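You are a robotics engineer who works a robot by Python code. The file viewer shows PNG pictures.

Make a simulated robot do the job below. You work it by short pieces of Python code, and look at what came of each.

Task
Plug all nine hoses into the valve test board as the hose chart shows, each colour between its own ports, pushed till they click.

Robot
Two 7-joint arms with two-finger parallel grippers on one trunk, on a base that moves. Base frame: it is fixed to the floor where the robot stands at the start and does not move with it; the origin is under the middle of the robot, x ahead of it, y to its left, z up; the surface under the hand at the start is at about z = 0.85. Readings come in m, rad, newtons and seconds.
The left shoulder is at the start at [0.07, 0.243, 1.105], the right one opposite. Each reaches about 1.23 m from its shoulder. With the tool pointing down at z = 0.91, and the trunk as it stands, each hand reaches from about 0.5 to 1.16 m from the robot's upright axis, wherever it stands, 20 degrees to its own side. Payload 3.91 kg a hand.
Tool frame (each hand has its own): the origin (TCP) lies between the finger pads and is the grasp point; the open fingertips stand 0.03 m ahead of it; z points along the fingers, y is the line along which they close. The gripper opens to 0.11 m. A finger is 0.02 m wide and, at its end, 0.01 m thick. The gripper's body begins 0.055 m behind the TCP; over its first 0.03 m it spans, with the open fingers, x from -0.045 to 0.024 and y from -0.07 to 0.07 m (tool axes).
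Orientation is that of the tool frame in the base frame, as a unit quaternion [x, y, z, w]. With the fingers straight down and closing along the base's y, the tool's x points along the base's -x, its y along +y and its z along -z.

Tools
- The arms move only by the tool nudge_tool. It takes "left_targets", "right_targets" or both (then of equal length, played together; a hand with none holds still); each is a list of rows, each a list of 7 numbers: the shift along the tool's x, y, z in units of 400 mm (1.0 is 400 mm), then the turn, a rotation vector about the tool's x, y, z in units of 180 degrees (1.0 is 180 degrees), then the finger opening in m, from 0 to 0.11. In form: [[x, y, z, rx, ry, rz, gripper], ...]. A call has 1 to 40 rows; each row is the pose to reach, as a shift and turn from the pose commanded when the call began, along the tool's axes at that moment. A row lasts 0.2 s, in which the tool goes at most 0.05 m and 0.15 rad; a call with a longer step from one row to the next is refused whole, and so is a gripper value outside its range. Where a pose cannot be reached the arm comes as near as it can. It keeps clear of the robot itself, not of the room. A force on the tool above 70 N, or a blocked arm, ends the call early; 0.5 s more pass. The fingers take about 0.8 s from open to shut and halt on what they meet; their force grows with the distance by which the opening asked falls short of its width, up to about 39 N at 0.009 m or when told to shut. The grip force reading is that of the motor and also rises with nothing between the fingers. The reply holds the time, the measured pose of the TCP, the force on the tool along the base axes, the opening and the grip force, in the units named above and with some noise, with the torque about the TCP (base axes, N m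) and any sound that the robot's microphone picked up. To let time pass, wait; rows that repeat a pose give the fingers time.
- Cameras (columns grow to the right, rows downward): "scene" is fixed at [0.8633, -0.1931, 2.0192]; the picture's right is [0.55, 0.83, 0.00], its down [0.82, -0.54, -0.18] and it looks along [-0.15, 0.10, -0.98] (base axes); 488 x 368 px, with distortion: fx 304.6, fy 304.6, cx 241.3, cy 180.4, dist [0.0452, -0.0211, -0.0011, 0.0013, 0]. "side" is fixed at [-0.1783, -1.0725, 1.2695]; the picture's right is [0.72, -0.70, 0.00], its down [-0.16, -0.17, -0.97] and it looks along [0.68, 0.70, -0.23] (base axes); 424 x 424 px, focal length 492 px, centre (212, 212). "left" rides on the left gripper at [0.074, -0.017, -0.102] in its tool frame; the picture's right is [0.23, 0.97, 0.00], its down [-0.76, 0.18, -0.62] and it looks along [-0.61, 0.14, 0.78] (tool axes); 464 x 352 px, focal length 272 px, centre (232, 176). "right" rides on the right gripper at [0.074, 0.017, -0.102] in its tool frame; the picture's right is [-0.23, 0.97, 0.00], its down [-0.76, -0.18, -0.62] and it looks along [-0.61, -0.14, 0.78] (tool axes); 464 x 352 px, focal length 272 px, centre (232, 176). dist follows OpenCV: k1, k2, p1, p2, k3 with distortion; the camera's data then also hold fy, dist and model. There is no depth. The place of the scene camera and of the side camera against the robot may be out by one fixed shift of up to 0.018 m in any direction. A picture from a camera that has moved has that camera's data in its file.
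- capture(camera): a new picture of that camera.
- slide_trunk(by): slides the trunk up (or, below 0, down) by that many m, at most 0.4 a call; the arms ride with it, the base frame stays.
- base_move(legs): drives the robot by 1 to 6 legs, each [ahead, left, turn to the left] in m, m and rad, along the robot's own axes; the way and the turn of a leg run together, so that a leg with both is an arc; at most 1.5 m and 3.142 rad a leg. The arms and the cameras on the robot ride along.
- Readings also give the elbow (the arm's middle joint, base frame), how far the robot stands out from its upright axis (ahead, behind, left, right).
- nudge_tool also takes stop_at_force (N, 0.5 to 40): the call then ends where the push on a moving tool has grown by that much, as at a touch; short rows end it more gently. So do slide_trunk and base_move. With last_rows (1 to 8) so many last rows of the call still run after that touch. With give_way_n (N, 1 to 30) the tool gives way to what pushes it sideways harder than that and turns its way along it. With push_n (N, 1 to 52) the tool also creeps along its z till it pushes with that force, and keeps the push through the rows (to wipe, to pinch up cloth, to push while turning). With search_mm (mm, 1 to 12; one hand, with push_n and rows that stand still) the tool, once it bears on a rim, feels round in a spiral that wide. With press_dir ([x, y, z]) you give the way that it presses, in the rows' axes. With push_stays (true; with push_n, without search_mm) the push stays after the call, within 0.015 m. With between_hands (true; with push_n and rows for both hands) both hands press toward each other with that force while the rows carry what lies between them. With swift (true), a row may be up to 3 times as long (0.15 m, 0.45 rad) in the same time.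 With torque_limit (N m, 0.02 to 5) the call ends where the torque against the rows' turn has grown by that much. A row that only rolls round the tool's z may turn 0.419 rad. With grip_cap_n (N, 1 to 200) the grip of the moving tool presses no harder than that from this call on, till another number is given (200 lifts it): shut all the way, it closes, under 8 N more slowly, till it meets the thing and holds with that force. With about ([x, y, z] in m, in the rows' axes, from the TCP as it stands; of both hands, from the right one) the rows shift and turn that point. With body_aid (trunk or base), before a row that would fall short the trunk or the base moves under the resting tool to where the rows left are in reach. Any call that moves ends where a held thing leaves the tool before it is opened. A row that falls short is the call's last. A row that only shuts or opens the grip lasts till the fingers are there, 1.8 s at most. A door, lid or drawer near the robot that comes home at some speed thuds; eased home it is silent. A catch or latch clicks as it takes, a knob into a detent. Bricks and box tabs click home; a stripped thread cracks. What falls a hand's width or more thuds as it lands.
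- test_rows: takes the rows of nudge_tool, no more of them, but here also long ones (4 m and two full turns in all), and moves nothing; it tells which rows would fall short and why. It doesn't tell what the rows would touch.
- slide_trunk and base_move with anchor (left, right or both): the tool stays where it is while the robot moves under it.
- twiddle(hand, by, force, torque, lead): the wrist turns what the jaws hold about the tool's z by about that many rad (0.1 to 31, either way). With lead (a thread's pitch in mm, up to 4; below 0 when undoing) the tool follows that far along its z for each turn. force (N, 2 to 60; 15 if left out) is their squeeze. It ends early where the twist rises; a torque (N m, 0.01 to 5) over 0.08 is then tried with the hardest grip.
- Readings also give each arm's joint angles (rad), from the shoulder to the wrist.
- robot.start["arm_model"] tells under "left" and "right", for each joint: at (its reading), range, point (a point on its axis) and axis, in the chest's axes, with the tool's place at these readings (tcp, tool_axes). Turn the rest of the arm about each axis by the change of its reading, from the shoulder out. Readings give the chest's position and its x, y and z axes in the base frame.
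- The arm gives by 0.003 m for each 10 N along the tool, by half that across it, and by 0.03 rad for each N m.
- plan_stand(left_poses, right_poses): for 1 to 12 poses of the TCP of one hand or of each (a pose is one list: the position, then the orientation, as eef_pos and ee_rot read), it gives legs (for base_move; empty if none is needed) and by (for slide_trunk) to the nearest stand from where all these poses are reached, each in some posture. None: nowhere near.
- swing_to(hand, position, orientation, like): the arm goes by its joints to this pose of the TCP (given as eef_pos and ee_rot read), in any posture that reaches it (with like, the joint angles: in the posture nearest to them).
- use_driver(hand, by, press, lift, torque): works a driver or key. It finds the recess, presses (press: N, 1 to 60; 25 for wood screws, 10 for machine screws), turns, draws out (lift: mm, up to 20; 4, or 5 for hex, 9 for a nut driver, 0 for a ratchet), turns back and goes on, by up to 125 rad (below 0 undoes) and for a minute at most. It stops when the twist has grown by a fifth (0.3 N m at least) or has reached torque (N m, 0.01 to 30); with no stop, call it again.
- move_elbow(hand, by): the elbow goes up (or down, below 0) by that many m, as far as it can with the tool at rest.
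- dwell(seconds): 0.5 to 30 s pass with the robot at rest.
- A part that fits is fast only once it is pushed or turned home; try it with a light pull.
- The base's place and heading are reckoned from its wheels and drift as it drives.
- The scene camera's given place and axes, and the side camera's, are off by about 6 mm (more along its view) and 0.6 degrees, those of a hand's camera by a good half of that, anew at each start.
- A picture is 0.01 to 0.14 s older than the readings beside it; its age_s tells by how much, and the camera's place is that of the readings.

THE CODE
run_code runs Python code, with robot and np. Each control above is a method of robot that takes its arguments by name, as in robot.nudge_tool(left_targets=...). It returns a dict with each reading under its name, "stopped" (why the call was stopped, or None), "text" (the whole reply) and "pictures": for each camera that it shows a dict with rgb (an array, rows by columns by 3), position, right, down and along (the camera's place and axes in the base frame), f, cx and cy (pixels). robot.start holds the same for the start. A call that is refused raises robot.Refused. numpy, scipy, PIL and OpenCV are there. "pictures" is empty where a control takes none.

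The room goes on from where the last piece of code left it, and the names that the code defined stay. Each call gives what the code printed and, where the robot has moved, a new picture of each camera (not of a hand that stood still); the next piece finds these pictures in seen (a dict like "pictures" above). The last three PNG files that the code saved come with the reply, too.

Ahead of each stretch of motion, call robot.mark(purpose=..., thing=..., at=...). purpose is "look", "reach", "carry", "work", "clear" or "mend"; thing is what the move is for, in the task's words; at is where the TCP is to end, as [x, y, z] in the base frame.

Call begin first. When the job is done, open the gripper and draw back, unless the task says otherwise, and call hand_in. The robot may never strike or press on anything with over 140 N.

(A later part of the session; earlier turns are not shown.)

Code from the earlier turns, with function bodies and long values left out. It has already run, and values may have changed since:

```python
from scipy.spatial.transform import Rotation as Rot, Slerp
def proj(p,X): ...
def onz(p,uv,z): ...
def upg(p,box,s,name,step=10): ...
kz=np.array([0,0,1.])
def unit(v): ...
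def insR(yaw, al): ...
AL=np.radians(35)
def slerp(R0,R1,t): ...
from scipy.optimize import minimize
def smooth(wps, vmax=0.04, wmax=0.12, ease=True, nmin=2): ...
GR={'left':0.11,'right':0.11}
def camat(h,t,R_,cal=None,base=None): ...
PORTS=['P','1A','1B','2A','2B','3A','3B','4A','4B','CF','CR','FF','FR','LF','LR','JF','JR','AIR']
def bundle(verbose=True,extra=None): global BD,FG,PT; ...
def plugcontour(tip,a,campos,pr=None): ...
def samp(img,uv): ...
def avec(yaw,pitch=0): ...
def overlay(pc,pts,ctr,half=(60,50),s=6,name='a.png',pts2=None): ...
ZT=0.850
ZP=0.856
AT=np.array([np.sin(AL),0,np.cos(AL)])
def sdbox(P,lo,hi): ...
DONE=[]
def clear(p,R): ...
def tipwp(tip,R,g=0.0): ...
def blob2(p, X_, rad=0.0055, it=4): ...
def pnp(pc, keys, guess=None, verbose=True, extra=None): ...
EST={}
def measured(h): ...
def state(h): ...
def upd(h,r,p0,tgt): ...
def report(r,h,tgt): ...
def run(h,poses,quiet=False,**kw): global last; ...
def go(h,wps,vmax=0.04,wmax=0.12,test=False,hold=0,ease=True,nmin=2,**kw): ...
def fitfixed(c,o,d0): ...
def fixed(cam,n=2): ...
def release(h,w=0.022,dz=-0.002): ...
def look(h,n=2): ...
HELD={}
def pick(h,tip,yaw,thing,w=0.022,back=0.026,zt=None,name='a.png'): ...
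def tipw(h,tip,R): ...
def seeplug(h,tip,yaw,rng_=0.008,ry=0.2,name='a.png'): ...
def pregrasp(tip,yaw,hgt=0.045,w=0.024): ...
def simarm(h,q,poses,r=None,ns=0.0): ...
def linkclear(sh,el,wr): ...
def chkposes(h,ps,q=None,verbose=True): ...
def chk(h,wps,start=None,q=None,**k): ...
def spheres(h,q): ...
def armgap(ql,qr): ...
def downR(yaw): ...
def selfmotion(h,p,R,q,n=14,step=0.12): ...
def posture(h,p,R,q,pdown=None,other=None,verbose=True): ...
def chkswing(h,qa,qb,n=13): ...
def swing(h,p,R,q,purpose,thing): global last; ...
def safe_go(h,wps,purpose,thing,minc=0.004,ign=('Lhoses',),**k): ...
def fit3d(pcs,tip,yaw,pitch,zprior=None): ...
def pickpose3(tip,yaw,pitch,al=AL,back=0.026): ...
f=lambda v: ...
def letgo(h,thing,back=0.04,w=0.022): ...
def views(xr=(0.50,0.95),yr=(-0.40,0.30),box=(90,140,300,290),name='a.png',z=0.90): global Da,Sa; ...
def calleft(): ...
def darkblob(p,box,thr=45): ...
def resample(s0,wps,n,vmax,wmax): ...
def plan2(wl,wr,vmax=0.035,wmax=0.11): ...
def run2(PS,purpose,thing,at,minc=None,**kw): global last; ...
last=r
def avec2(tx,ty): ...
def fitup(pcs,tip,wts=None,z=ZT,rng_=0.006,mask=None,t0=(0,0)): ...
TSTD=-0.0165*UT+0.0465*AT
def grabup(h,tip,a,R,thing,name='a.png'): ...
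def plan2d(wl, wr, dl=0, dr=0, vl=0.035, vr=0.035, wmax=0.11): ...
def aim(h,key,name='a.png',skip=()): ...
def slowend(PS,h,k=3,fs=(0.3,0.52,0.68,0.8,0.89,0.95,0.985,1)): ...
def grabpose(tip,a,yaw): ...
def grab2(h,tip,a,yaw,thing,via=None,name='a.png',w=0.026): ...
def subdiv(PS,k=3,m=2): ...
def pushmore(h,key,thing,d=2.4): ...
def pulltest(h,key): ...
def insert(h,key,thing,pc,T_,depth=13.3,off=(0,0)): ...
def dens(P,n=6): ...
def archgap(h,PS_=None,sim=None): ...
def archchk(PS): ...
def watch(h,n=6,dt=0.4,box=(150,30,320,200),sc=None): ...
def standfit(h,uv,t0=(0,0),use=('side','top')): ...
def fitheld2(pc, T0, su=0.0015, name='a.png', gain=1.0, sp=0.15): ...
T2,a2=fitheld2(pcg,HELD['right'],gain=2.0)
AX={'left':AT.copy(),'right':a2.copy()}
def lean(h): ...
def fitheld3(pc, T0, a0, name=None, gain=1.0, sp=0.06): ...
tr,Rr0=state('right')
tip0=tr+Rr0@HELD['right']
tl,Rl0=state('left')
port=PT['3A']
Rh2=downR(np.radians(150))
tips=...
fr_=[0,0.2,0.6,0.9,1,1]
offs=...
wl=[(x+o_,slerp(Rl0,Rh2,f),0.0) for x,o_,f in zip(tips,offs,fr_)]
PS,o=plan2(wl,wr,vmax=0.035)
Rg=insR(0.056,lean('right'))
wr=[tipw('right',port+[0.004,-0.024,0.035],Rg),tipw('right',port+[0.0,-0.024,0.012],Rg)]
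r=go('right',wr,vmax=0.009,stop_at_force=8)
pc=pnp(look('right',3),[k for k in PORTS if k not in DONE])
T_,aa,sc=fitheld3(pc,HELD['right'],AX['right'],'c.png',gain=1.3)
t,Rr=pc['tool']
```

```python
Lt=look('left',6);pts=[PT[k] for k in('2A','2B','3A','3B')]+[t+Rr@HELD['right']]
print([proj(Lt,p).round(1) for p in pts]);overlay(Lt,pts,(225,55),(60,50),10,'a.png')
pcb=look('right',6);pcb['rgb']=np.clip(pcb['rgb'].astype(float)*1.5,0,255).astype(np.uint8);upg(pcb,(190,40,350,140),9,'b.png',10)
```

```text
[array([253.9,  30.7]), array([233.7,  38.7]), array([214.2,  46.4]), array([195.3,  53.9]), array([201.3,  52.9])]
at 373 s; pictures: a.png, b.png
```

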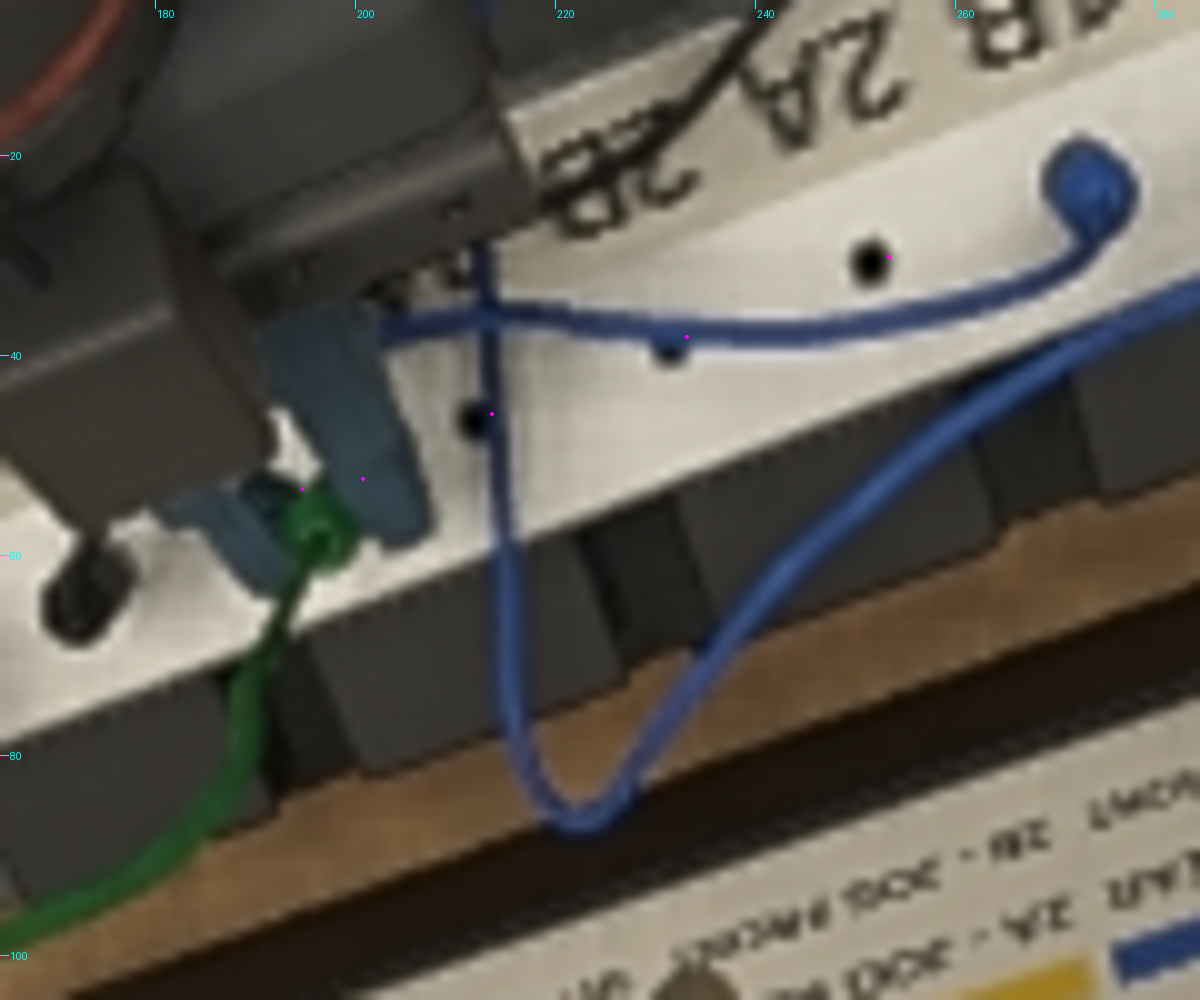

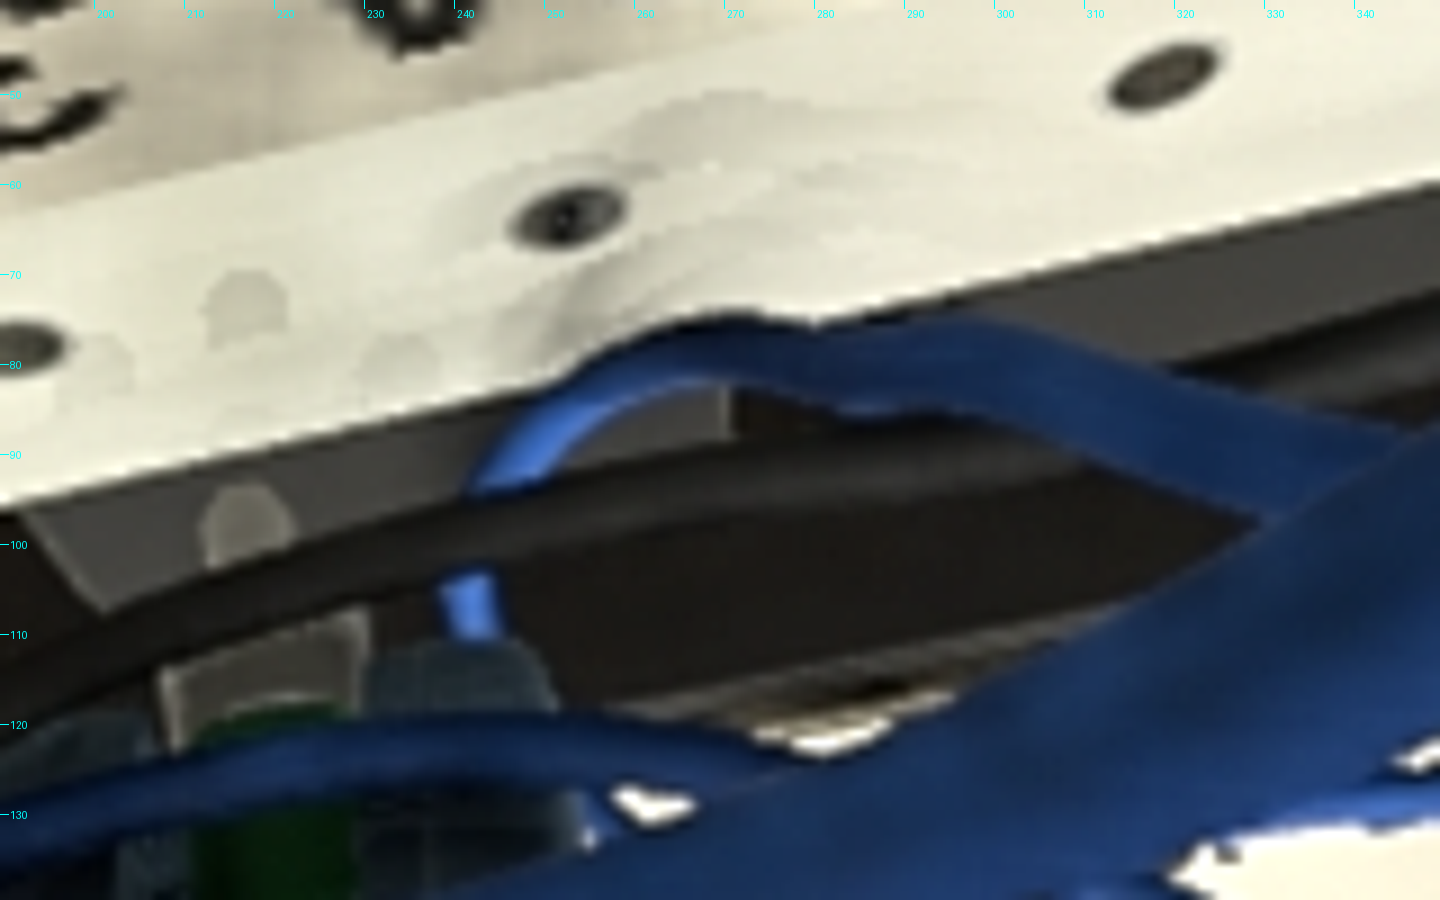

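```python
EST['right']=pc['tool'];ey_=avec(BD[3]+np.pi/2)
ps=[tipw('right',port+d*1e-3*ey_+z*1e-3*kz,Rg) for d,z in[(-21,8),(-17,4.5),(-11,3),(-4,3),(3,3),(9,3),(13,3),(14,3),(11,3),(5,3.5),(1,4.5),(0,5)]]
robot.mark(purpose='work',thing='green hose',at=ps[-1][0].round(3).tolist());r=run('right',ps,stop_at_force=6)
pc=pnp(look('right',3),[k for k in PORTS if k not in DONE]);t,Rr=pc['tool'];print('tip-port',((t+Rr@HELD['right']-port)*1e3).round(1))
overlay(pc,[port+0.006*avec(a) for a in np.arange(12)*np.pi/6]+[t+Rr@HELD['right']]+[PT[k] for k in pc['ob']],(232,95),(110,60),6,'b.png')
Lt=look('left',6);pts=[PT[k] for k in('2A','2B','3A','3B')];overlay(Lt,pts,(225,55),(60,50),8,'a.png')
```

```text
t=376.2 right F=[-0.1 -0.1  0. ] w=0.0117 gf=39 err=[-0.3  0.  -0.3] mm 0.2 deg q=[ 1.12  0.81 -1.88  2.15  0.12 -1.25  1.7 ] elb=[ 0.57 -0.61  1.27] 
    2A [ 1.  -0.3] 6.1 122 
    2B [ 0.8 -0.6] 6.4 117 
    3A [ 3.7 -5.7] 8.5 69 REJ
    3B [-9.1 -8.7] 9.2 42 REJ
  pnp d [-0.2  0.7 -0.3 -1.5 -0.   0.9] sd [0.5 0.2 0.3] res 0.4
tip-port [-0.2  0.7  4.6]
at 376 s; pictures: scene, right, side, b.png, a.png
```

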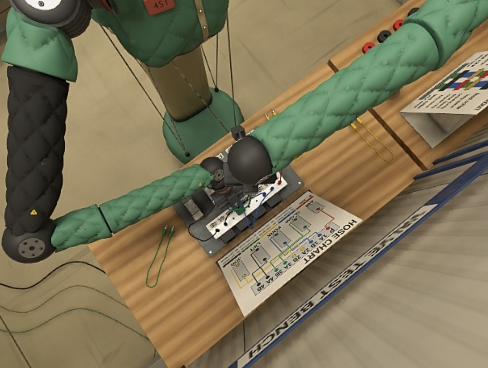

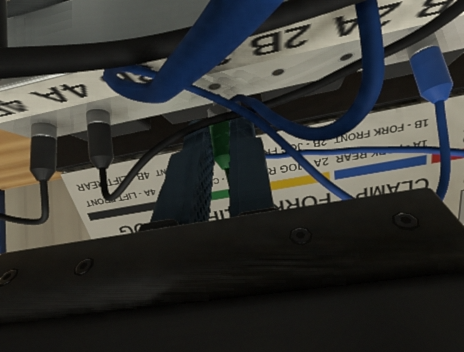

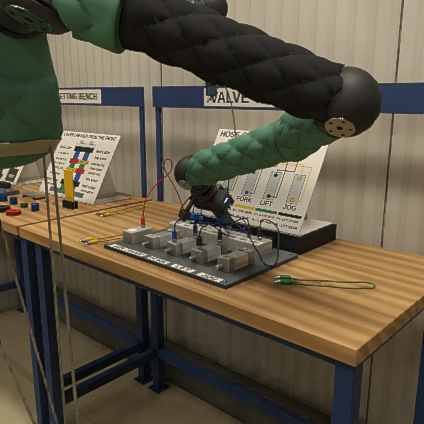

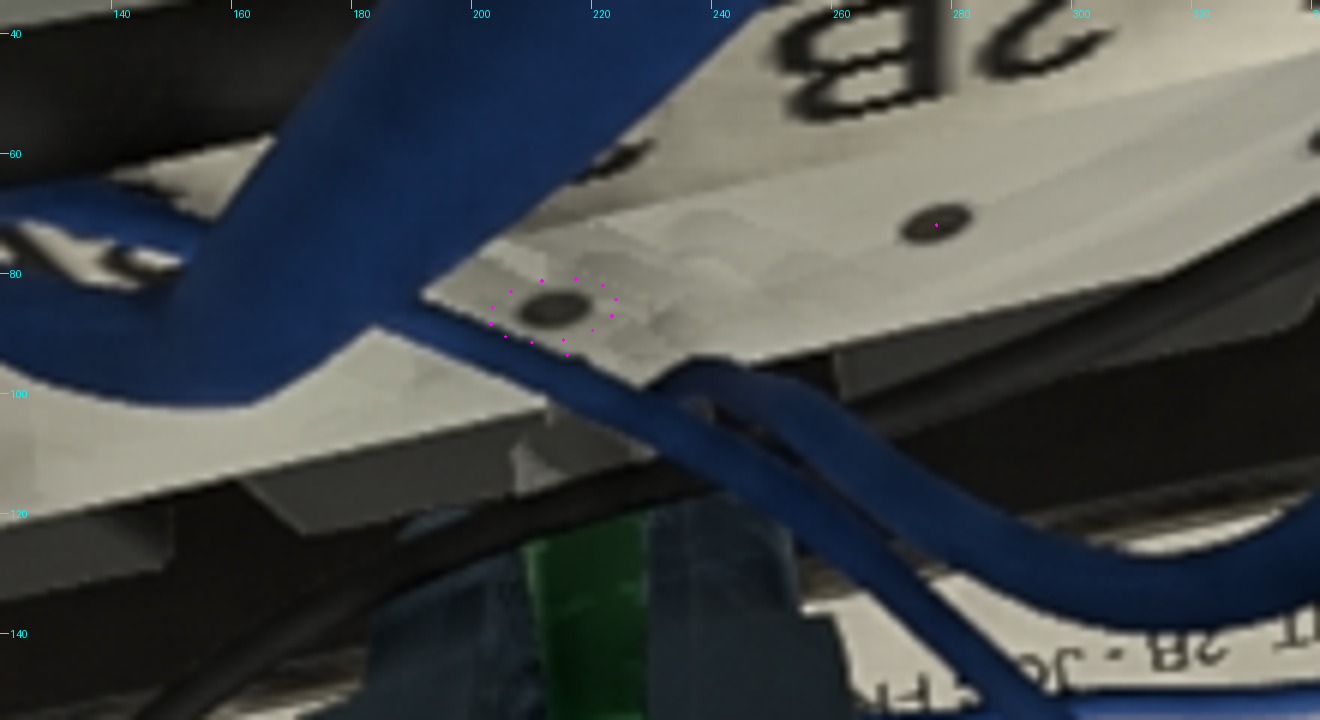

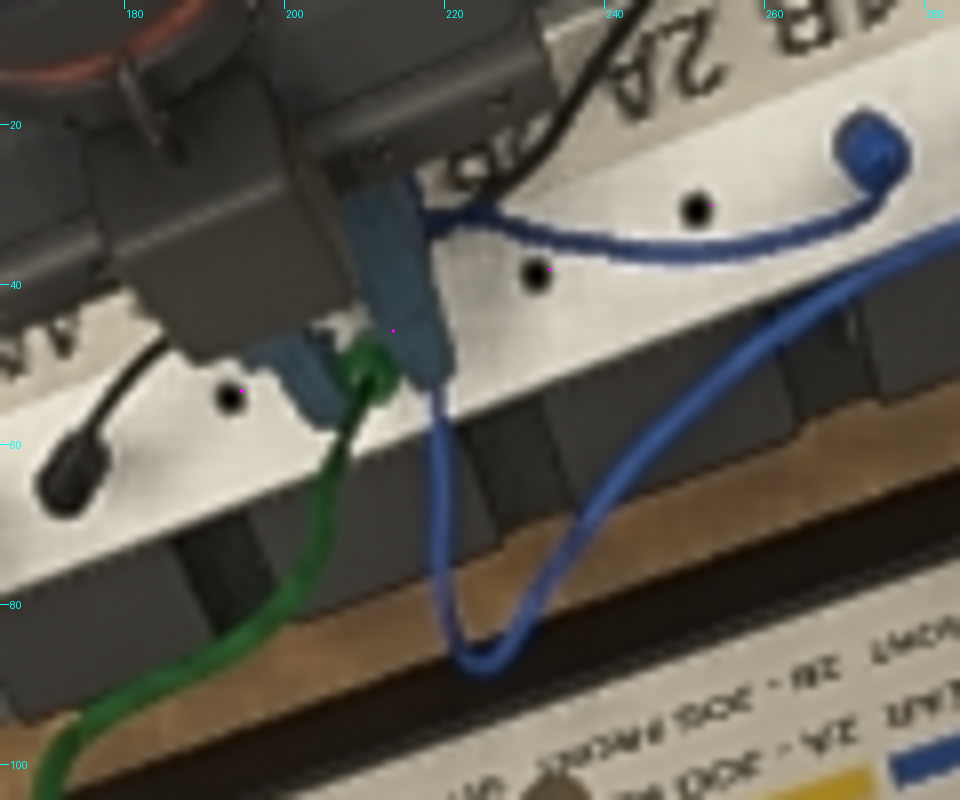

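```python
def insert(h,key,thing,pc,T_,depth=13.3,off=(0,0)):
    port=PT[key];EST[h]=pc['tool'];t,Rr=EST[h];HELD[h]=T_
    a=Rr@AX[h];Rn=Rot.from_rotvec(np.cross(a,-kz)).as_matrix()@Rr
    w=port+[off[0],off[1],0]-Rn@T_;hgt=(t+Rr@T_-port)[2]*1e3
    robot.mark(purpose='work',thing=thing,at=(w-0.009*kz).round(3).tolist())
    hs=list(np.linspace(hgt,4,max(2,int(np.ceil((hgt-4)/4))+1))[1:])
    poses=[(w+d*1e-3*kz,Rn,0) for d in hs+list(np.linspace(2.5,-depth,12))]
    r=run(h,poses,stop_at_force=22)
    if 'snap' not in r['text'] or r['stopped']: print('NO CLEAN SNAP');return False
    EST[h]=poses[-1][:2];return pulltest(h,key)
ok=insert('right','3A','green hose',pc,HELD['right'])
pcb=look('right',3);pcb['rgb']=np.clip(pcb['rgb'].astype(float)*1.5,0,255).astype(np.uint8);upg(pcb,(60,20,380,200),4,'b.png',20)
```

```text
t=379.2 right F=[-2.1 -0.2 10.9] w=0.0117 gf=39 err=[-1.5 -1.5  3. ] mm 0.6 deg q=[ 1.1   0.81 -1.89  2.13  0.09 -1.24  1.72] elb=[ 0.57 -0.61  1.26] ['heard: snap']
t=380.0 right F=[ 0.   2.4 -2.2] w=0.0117 gf=39 err=[-1.  -1.5 -2.1] mm 0.4 deg q=[ 1.1   0.81 -1.89  2.13  0.11 -1.23  1.71] elb=[ 0.57 -0.61  1.26] 
holds
at 380 s; pictures: scene, right, side, b.png
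```

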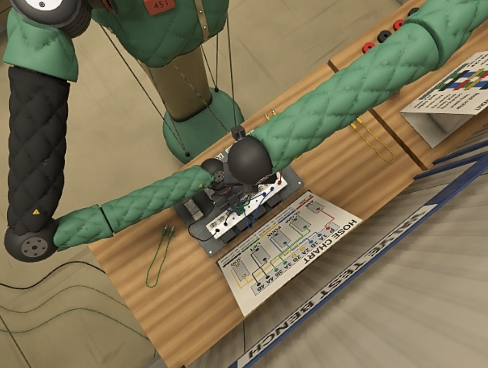

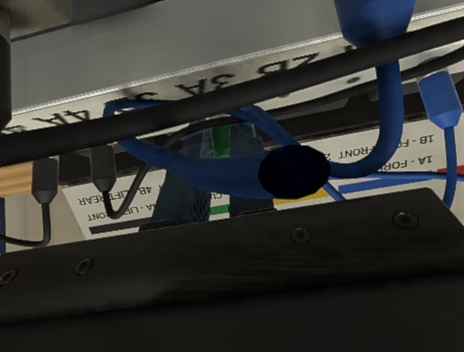

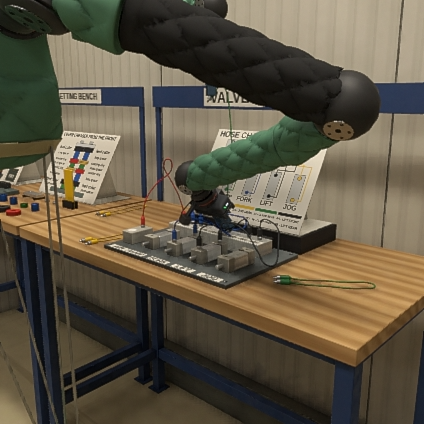

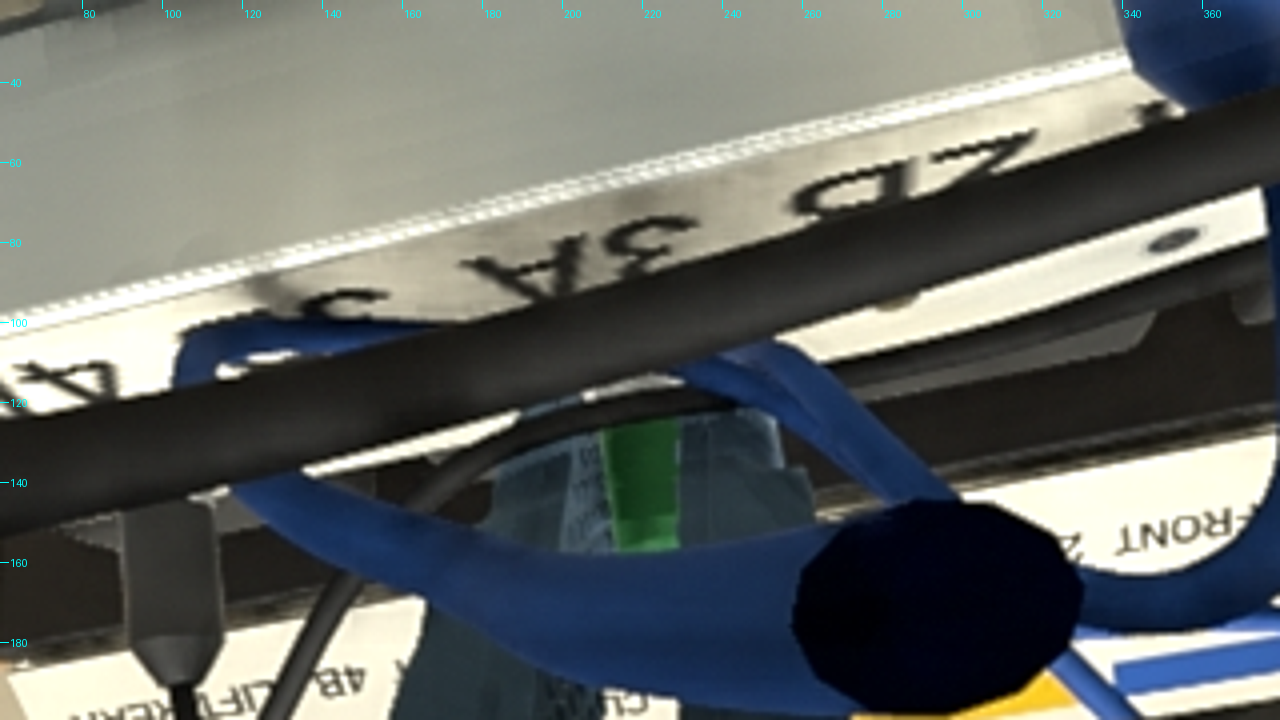

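```python
def letup(h,thing,back=0.028,up=0.06,w=0.022):
    rel,t,Rr=release(h,w);hd=unit([Rr[0,2],Rr[1,2],0]);e=(t-back*hd+up*kz,Rr,w)
    robot.mark(purpose='clear',thing=thing,at=e[0].round(3).tolist())
    r=run(h,rel[:3]+smooth([rel[2],(t-0.45*back*hd+0.3*up*kz,Rr,w),e],vmax=0.016,ease=False));AX[h]=AT.copy();return r
r=letup('right','green hose');views(box=(150,150,300,280))
upg(look('right'),(0,0,464,240),3,'b.png',0)
```

```text
t=382.0 right F=[-0.1 -1.  -0.1] w=0.0214 gf=0 err=[-0.4 -2.1 -0.1] mm 0.3 deg q=[ 1.16  0.85 -1.88  2.27  0.16 -1.32  1.7 ] elb=[ 0.56 -0.63  1.29]
at 382 s; pictures: scene, right, side, a.png, b.png
```

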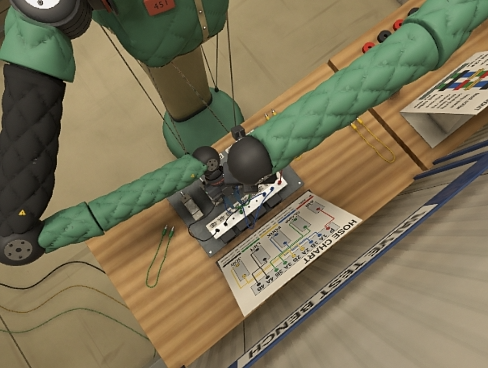

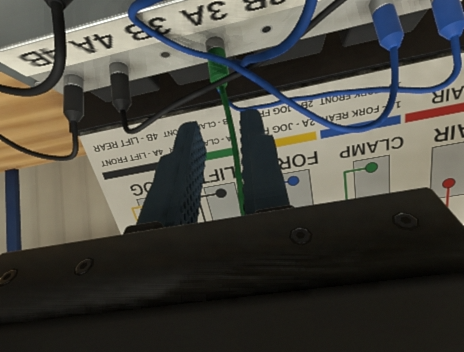

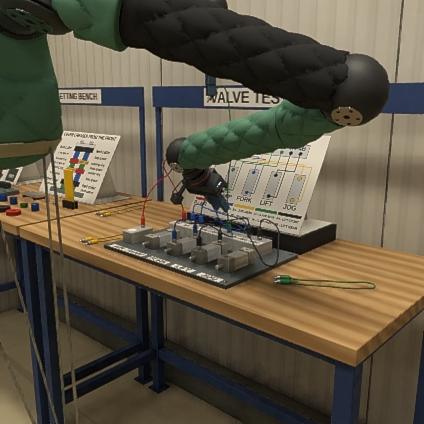

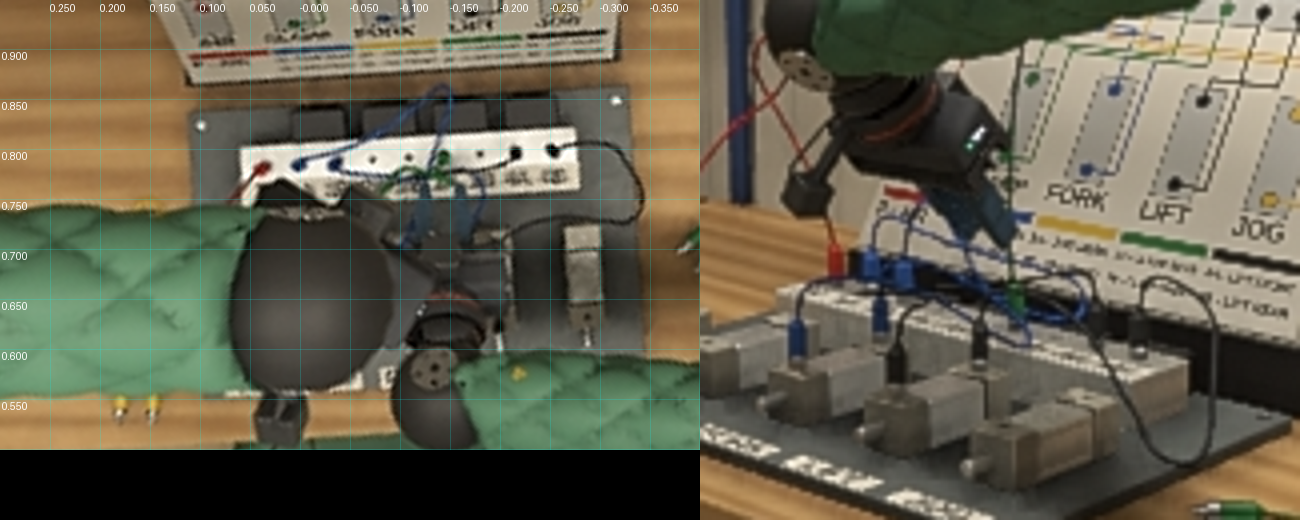

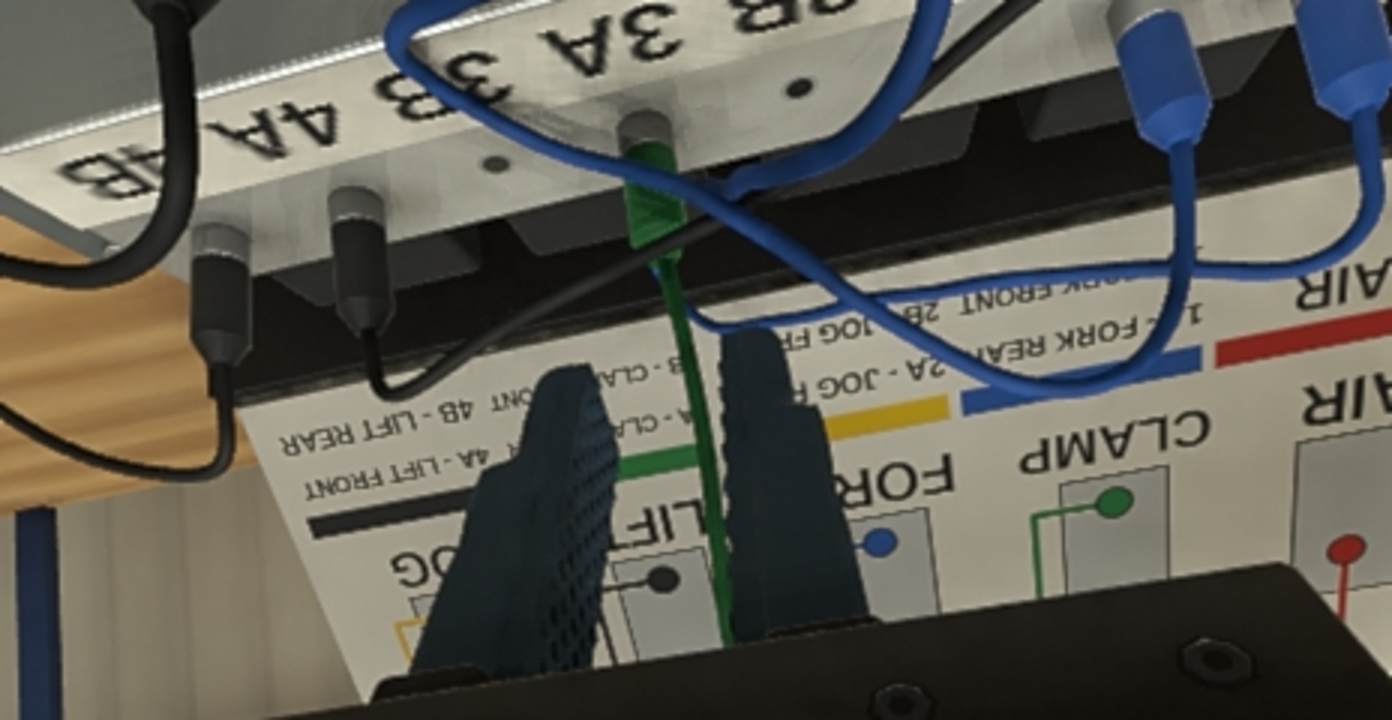

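```python
tr,Rr=state('right');tl,Rl0=state('left');port=PT['CR']
tgr=np.array([0.672,-0.402,ZP]);ygr=np.radians(126);pg=pregrasp(tgr,ygr)
wr=[(tr+[-0.02,-0.02,0.055],Rr,0.022),(np.array([0.72,-0.34,1.06]),slerp(Rr,pg[0][1],0.4),0.024)]+pg
for yw in(0.15,0.0):
    Rl=insR(yw,AL)
    wl=[(np.array([0.70,-0.04,1.17]),slerp(Rl0,Rl,0.6),0.0),tipw('left',port+[0,0,0.085],Rl),tipw('left',port+[0,0,0.014],Rl)]
    PS,o=plan2d(wl,wr,dl=7,vl=0.022,vr=0.035);print({a:round(float(b),3) for a,b in o.items() if b<0.06});archchk(PS)
```

```text
left clear {} jmargin 0.20 j4 ikerr 0.0001 end [ 1.46  0.28 -2.26  2.18  0.55 -1.49  2.37] elb [0.75 0.36 1.37] min elb z 1.37
right clear {} jmargin 0.13 j4 ikerr 0.0000 end [ 1.14  1.18 -1.84  1.6   2.36 -1.29  0.96] elb [ 0.43 -0.74  1.34] min elb z 1.30
rows 26 gap 0.116 at 3, end 0.343
{'plugFF': 0.054, 'tipbench': 0.045}
left arches {'red': (0.019, 24)}
right arches {'red': (0.128, 0)}
left clear {} jmargin 0.18 j4 ikerr 0.0001 end [ 1.44  0.33 -2.25  2.2   0.45 -1.44  2.22] elb [0.74 0.39 1.36] min elb z 1.36
right clear {} jmargin 0.13 j4 ikerr 0.0000 end [ 1.14  1.18 -1.84  1.6   2.36 -1.29  0.96] elb [ 0.43 -0.74  1.34] min elb z 1.30
rows 26 gap 0.116 at 3, end 0.353
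{'plugAIR': 0.056, 'plugFF': 0.055, 'tipbench': 0.045}
left arches {'red': (0.01, 24)}
right arches {'red': (0.128, 0)}
at 382 s; pictures: none, as the robot has not moved
```

```python
Rl=insR(0.15,AL)
wl=[(np.array([0.70,-0.04,1.17]),slerp(Rl0,Rl,0.6),0.0),tipw('left',port+[0,0,0.085],Rl),tipw('left',port+[0,0,0.014],Rl)]
PS,o=plan2d(wl,wr,dl=7,vl=0.022,vr=0.035)
r=run2(PS,'carry','green hose',wl[-1][0])
if r is not None and not r['stopped']:
    pc,T_=aim('left','CR');views(name='b.png')
```

```text
left clear {} jmargin 0.20 j4 ikerr 0.0001 end [ 1.46  0.28 -2.26  2.18  0.55 -1.49  2.37] elb [0.75 0.36 1.37] min elb z 1.37
right clear {} jmargin 0.13 j4 ikerr 0.0000 end [ 1.14  1.18 -1.84  1.6   2.36 -1.29  0.96] elb [ 0.43 -0.74  1.34] min elb z 1.30
rows 26 gap 0.116 at 3, end 0.343
t=387.7 left F=[ 1.1 -0.2  0.2] w=0.0109 gf=39 err=[-0.1 -0.7  0.6] mm 0.3 deg q=[ 1.45  0.29 -2.24  2.18  0.54 -1.5   2.36] elb=[0.74 0.37 1.37] 
t=387.7 right F=[-0.6  0.1  0.8] w=0.0236 gf=0 err=[-0.5 -0.   0.9] mm 0.3 deg q=[ 1.14  1.19 -1.83  1.61  2.35 -1.29  0.96] elb=[ 0.43 -0.73  1.35] 
res {'2B': 0.0, 'CR': 0.01} shift [0.6 1.1 1.2] held d [-0.1  1.  -0.2] [0.574 0.    0.819] 5.7 tip-port [ 1.   2.1 16.4]
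at 388 s; pictures: scene, right, left, side, a.png, b.png
```

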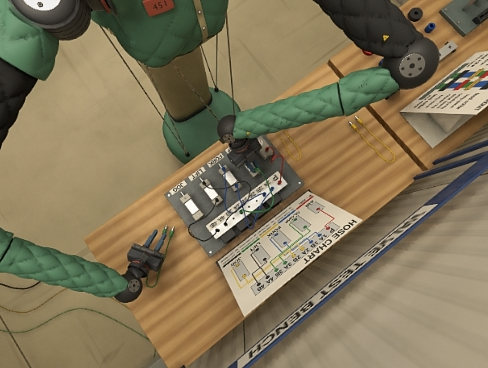

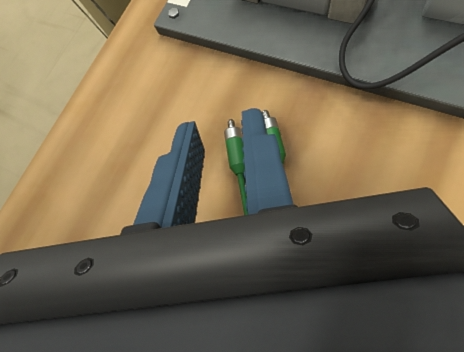

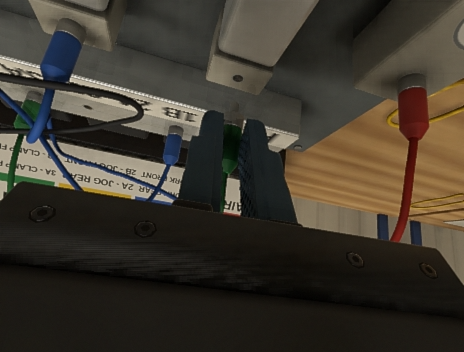

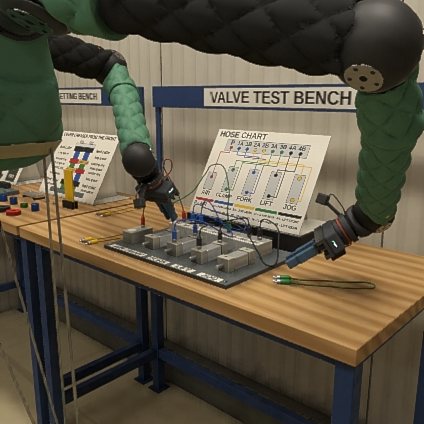

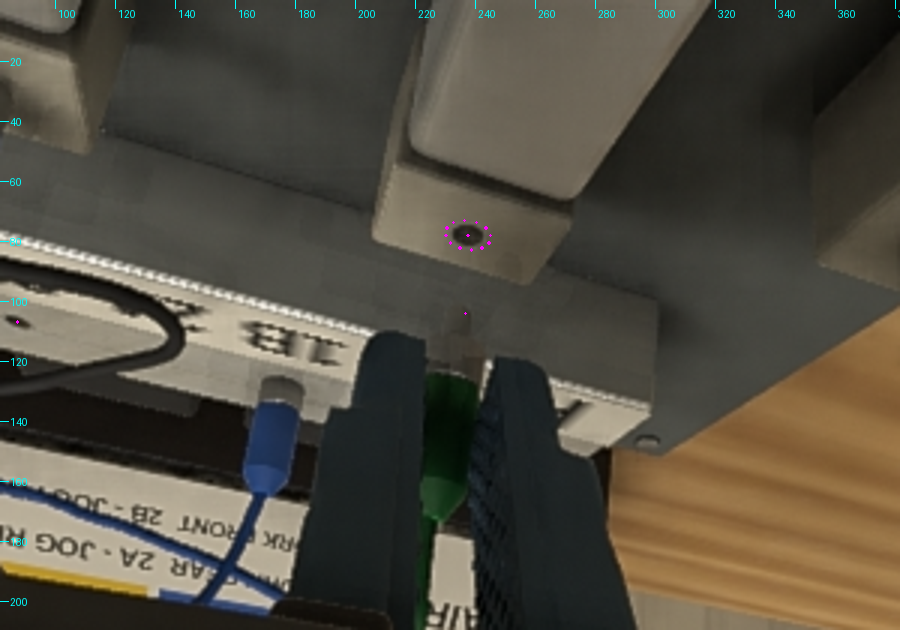

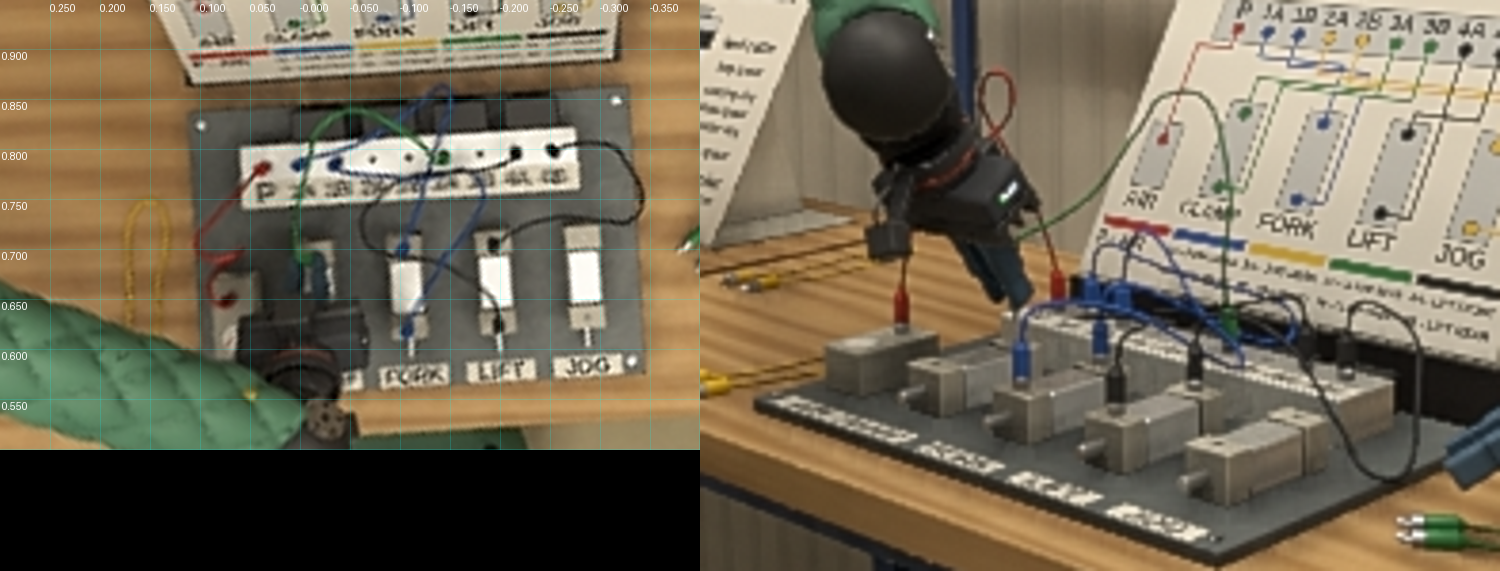

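```python
Lt=look('left',8)
T3,a3,sc=fitheld3(Lt,HELD['left']*[1,0,1],AT,'c.png',gain=2.0,sp=0.03);print(T3*1e3,np.degrees(np.arctan2(a3[0],a3[2])),a3[1],sc)
c0=camat('left',np.zeros(3),np.eye(3));print(proj(c0,HELD['left']),proj(c0,T3),proj(c0,np.array([9.36,-0.16,46.5])*1e-3))
```

```text
[10.05467657 -0.11708369 45.37375735] 37.66964970644299 0.005673263452353679 5.743005843809902
[235.608868   103.74817092] [235.4334794 102.6312478] [235.04892057 102.92659199]
at 388 s; pictures: c.png
```

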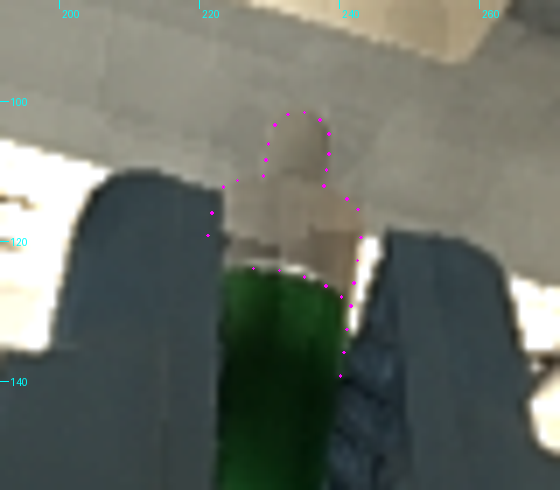

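```python
T_=np.array([9.6,-0.1,45.9])*1e-3;AX['left']=np.array([np.sin(np.radians(36)),0,np.cos(np.radians(36))])
ok=insert('left','CR','green hose',pc,T_)
if ok: letgo('left','green hose');AX['left']=AT.copy();views()
tg1,yg1=seeplug('right',tgr,ygr,name='b.png')
```

```text
t=391.2 left F=[-0.6 -3.7 15.2] w=0.0110 gf=39 err=[-1.8 -1.2  3.7] mm 0.7 deg q=[ 1.36  0.32 -2.22  2.14  0.44 -1.53  2.32] elb=[0.73 0.37 1.32] ['heard: snap']
t=392.1 left F=[-2.1 -5.4 -3.3] w=0.0110 gf=39 err=[-1.3 -1.1 -2.7] mm 0.4 deg q=[ 1.37  0.32 -2.22  2.14  0.46 -1.52  2.32] elb=[0.73 0.38 1.33] 
holds
t=393.9 left F=[-0.1 -0.2 -0.1] w=0.0223 gf=0 err=[ 1.1 -1.  -1.9] mm 0.3 deg q=[ 1.39  0.31 -2.2   2.21  0.49 -1.59  2.34] elb=[0.73 0.37 1.34] 
plug [ 0.672  -0.4024  0.856 ] 124.7 8.3
at 394 s; pictures: scene, left, side, a.png, b.png
```

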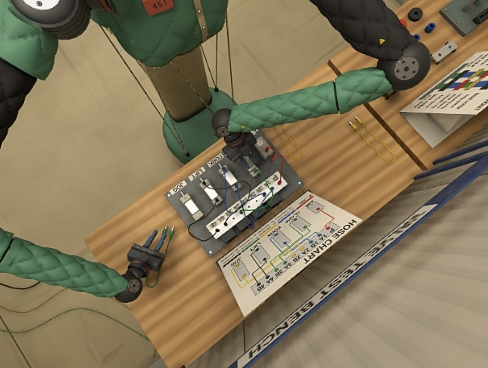

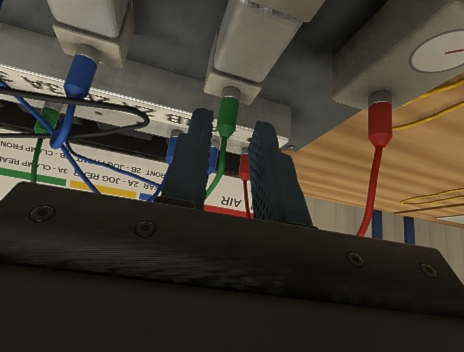

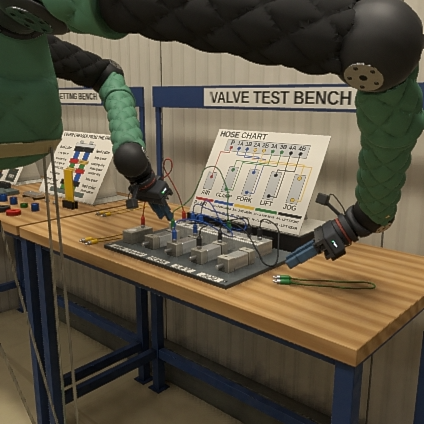

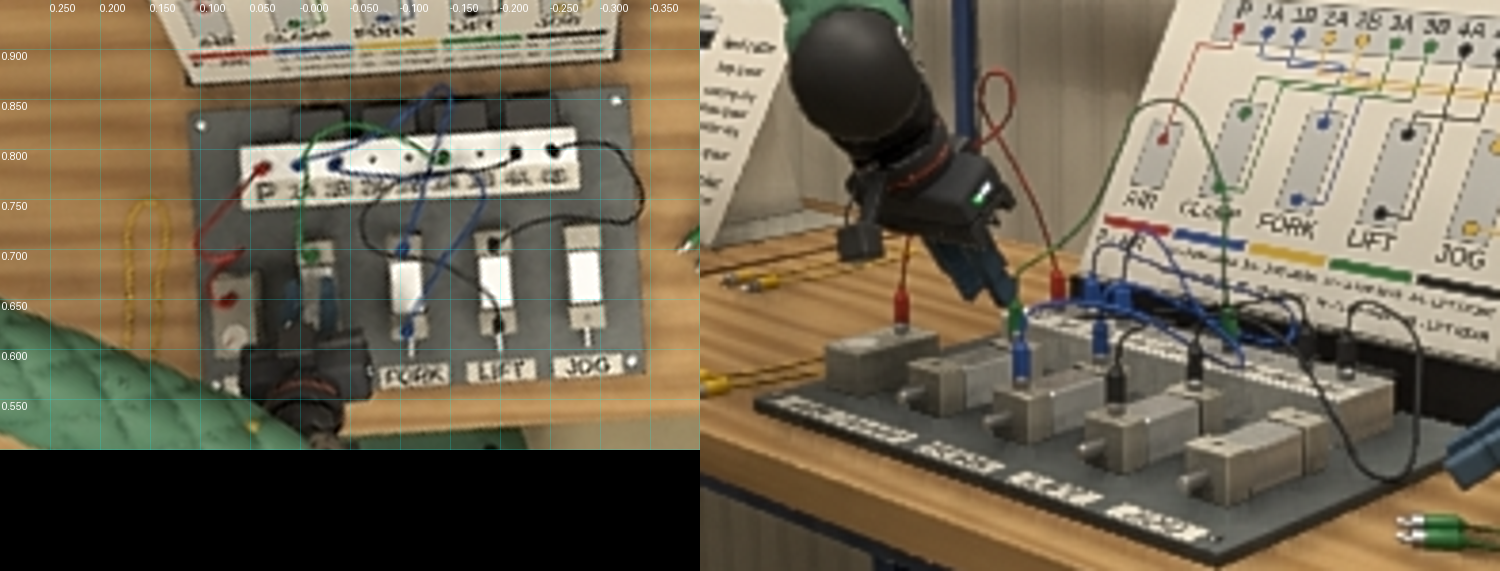

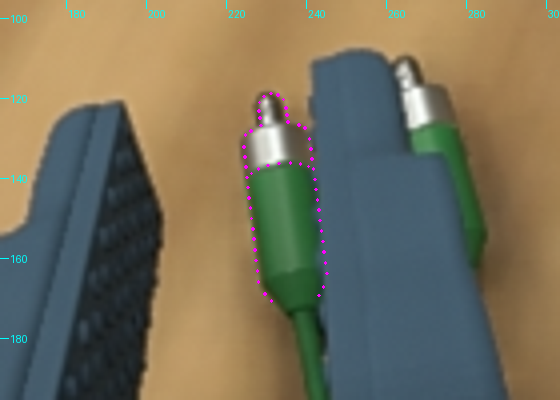

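```python
pcr=look('right',3);t2=onz(pcr,(264,110.5),ZP);print(t2,'lateral sep',(t2-tg1)@avec(yg1-np.pi/2),'axial',(t2-tg1)@avec(yg1))
t2b=onz(pcr,(279,165),ZP);print((t2b-tg1)@avec(yg1-np.pi/2),(t2b-tg1)@avec(yg1))
```

```text
[ 0.69068412 -0.38627293  0.856     ] lateral sep 0.02458319013259672 axial 0.00266330378073365
0.028794677887161786 -0.040745576311631365
at 394 s; pictures: none, as the robot has not moved
```

```python
GR['right']=0.019
ok=pick('right',tg1-0.001*avec(yg1-np.pi/2),yg1,'green hose',w=0.019);print(ok)
```

```text
t=397.1 right F=[ 1.4 -0.7  1.4] w=0.0187 gf=1 err=[ 0.2 -1.7  4.4] mm 0.2 deg q=[ 1.07  1.15 -1.83  1.56  2.36 -1.23  0.93] elb=[ 0.44 -0.72  1.32] ["stopped in row 13 (right hand): the force on the tool changed by as much as was asked; the commanded pose now lies on the row's line, as far along as the tool got"]
  touch at 0.2 mm
t=398.5 right F=[-1.2 -0.2  2.7] w=0.0115 gf=39 err=[-0.3 -1.7 -0.5] mm 0.2 deg q=[ 1.07  1.15 -1.83  1.56  2.36 -1.23  0.93] elb=[ 0.44 -0.73  1.32] 
  held [10.9  0.4 48.7] s=46.2 [0.574 0.009 0.819] 8.4
True
at 399 s; pictures: scene, right, side, a.png
```

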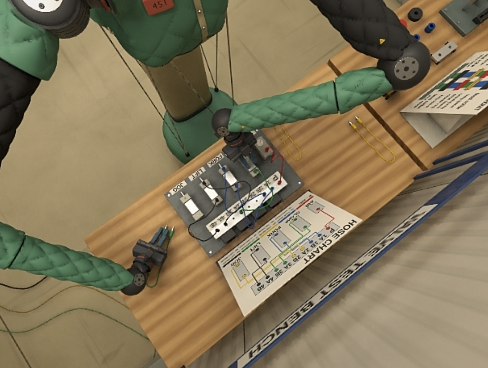

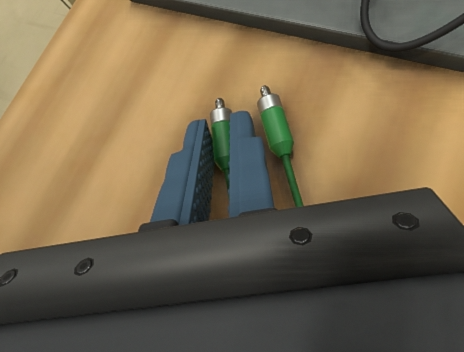

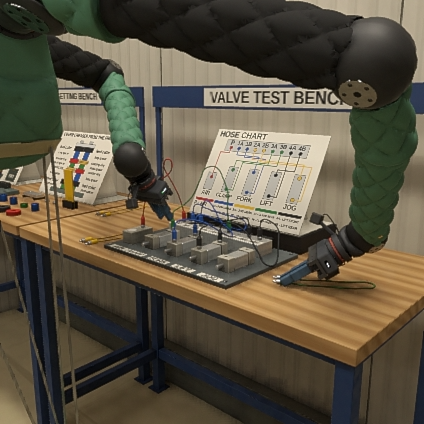

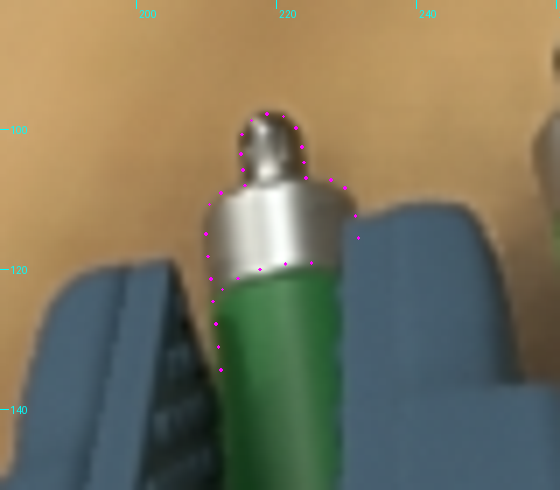

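```python
tl,Rl0=state('left');tr,Rr0=state('right')
spot=np.array([0.68,-0.425,ZT]);yg=-0.65;Rg=insR(yg,AL);pg_=spot-Rg@TSTD
Rh=downR(np.radians(175));ph=spot-0.06*avec(np.radians(-10));ph[2]=1.241
wr=[(tr+0.03*kz,Rr0,0.0),(np.array([0.665,-0.44,1.04]),slerp(Rr0,Rh,0.6),0.0),(ph+[0.005,0,-0.06],Rh,0.0),(ph+[0,0,-0.025],Rh,0.0),(ph,Rh,0.0)]
wl=[(tl+[-0.035,-0.008,0.06],Rl0,0.026),(np.array([0.585,-0.19,1.03]),slerp(Rl0,Rg,0.55),0.03),(pg_-0.075*avec(yg)+0.055*kz,Rg,0.03)]
PS,o=plan2d(wl,wr,dl=5,vl=0.025,vr=0.025);print({a:round(float(b),3) for a,b in o.items() if b<0.06})
slowend(PS,'right',k=2,fs=(0.25,0.43,0.57,0.68,0.77,0.85,0.91,0.96,1));archchk(PS)
chk('left',[(pg_,Rg,0.026)],start=PS['left'][-1],q=None if False else simarm('left',np.array(last['left_joint angles']),PS['left'])[-1][0]);
```

```text
left clear {} jmargin 0.18 j4 ikerr 0.0002 end [ 1.38 -0.22 -2.13  1.8   0.57 -1.17  1.79] elb [0.73 0.09 1.34] min elb z 1.34
right clear {'bench': 0.021, 'tipbench': 0.0} jmargin 0.07 j4 ikerr 0.0002 end [ 1.58  1.53 -1.63  2.44  1.53 -1.54  1.  ] elb [ 0.28 -0.79  1.45] min elb z 1.33
rows 24 gap 0.112 at 23, end 0.112
{'bench': 0.021, 'tipbench': 0.0}
left arches {'red': (0.04, 0)}
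right arches {'red': (0.409, 13)}
left clear {'tipbench': 0.016} jmargin 0.13 j2 ikerr 0.0002 end [ 1.32 -0.27 -2.16  1.56  0.59 -1.03  1.7 ] elb [0.72 0.06 1.31] min elb z 1.31
at 399 s; pictures: none, as the robot has not moved
```

```python
r=run2(PS,'carry','green hose',ph)
fr=watch('left',n=5,dt=0.3,box=(140,20,340,200))
```

```text
t=404.1 left F=[0.2 0.6 0. ] w=0.0298 gf=0 err=[-1.2  0.1 -2.5] mm 0.1 deg q=[ 1.33 -0.18 -2.1   1.81  0.53 -1.21  1.74] elb=[0.72 0.11 1.31] 
t=404.1 right F=[-1.3  0.6 -0.6] w=0.0115 gf=39 err=[ 0.1 -0.8 -1. ] mm 0.2 deg q=[ 1.55  1.52 -1.6   2.45  1.52 -1.54  1.02] elb=[ 0.28 -0.78  1.45]
at 404 s; pictures: scene, right, left, side, a.png
```

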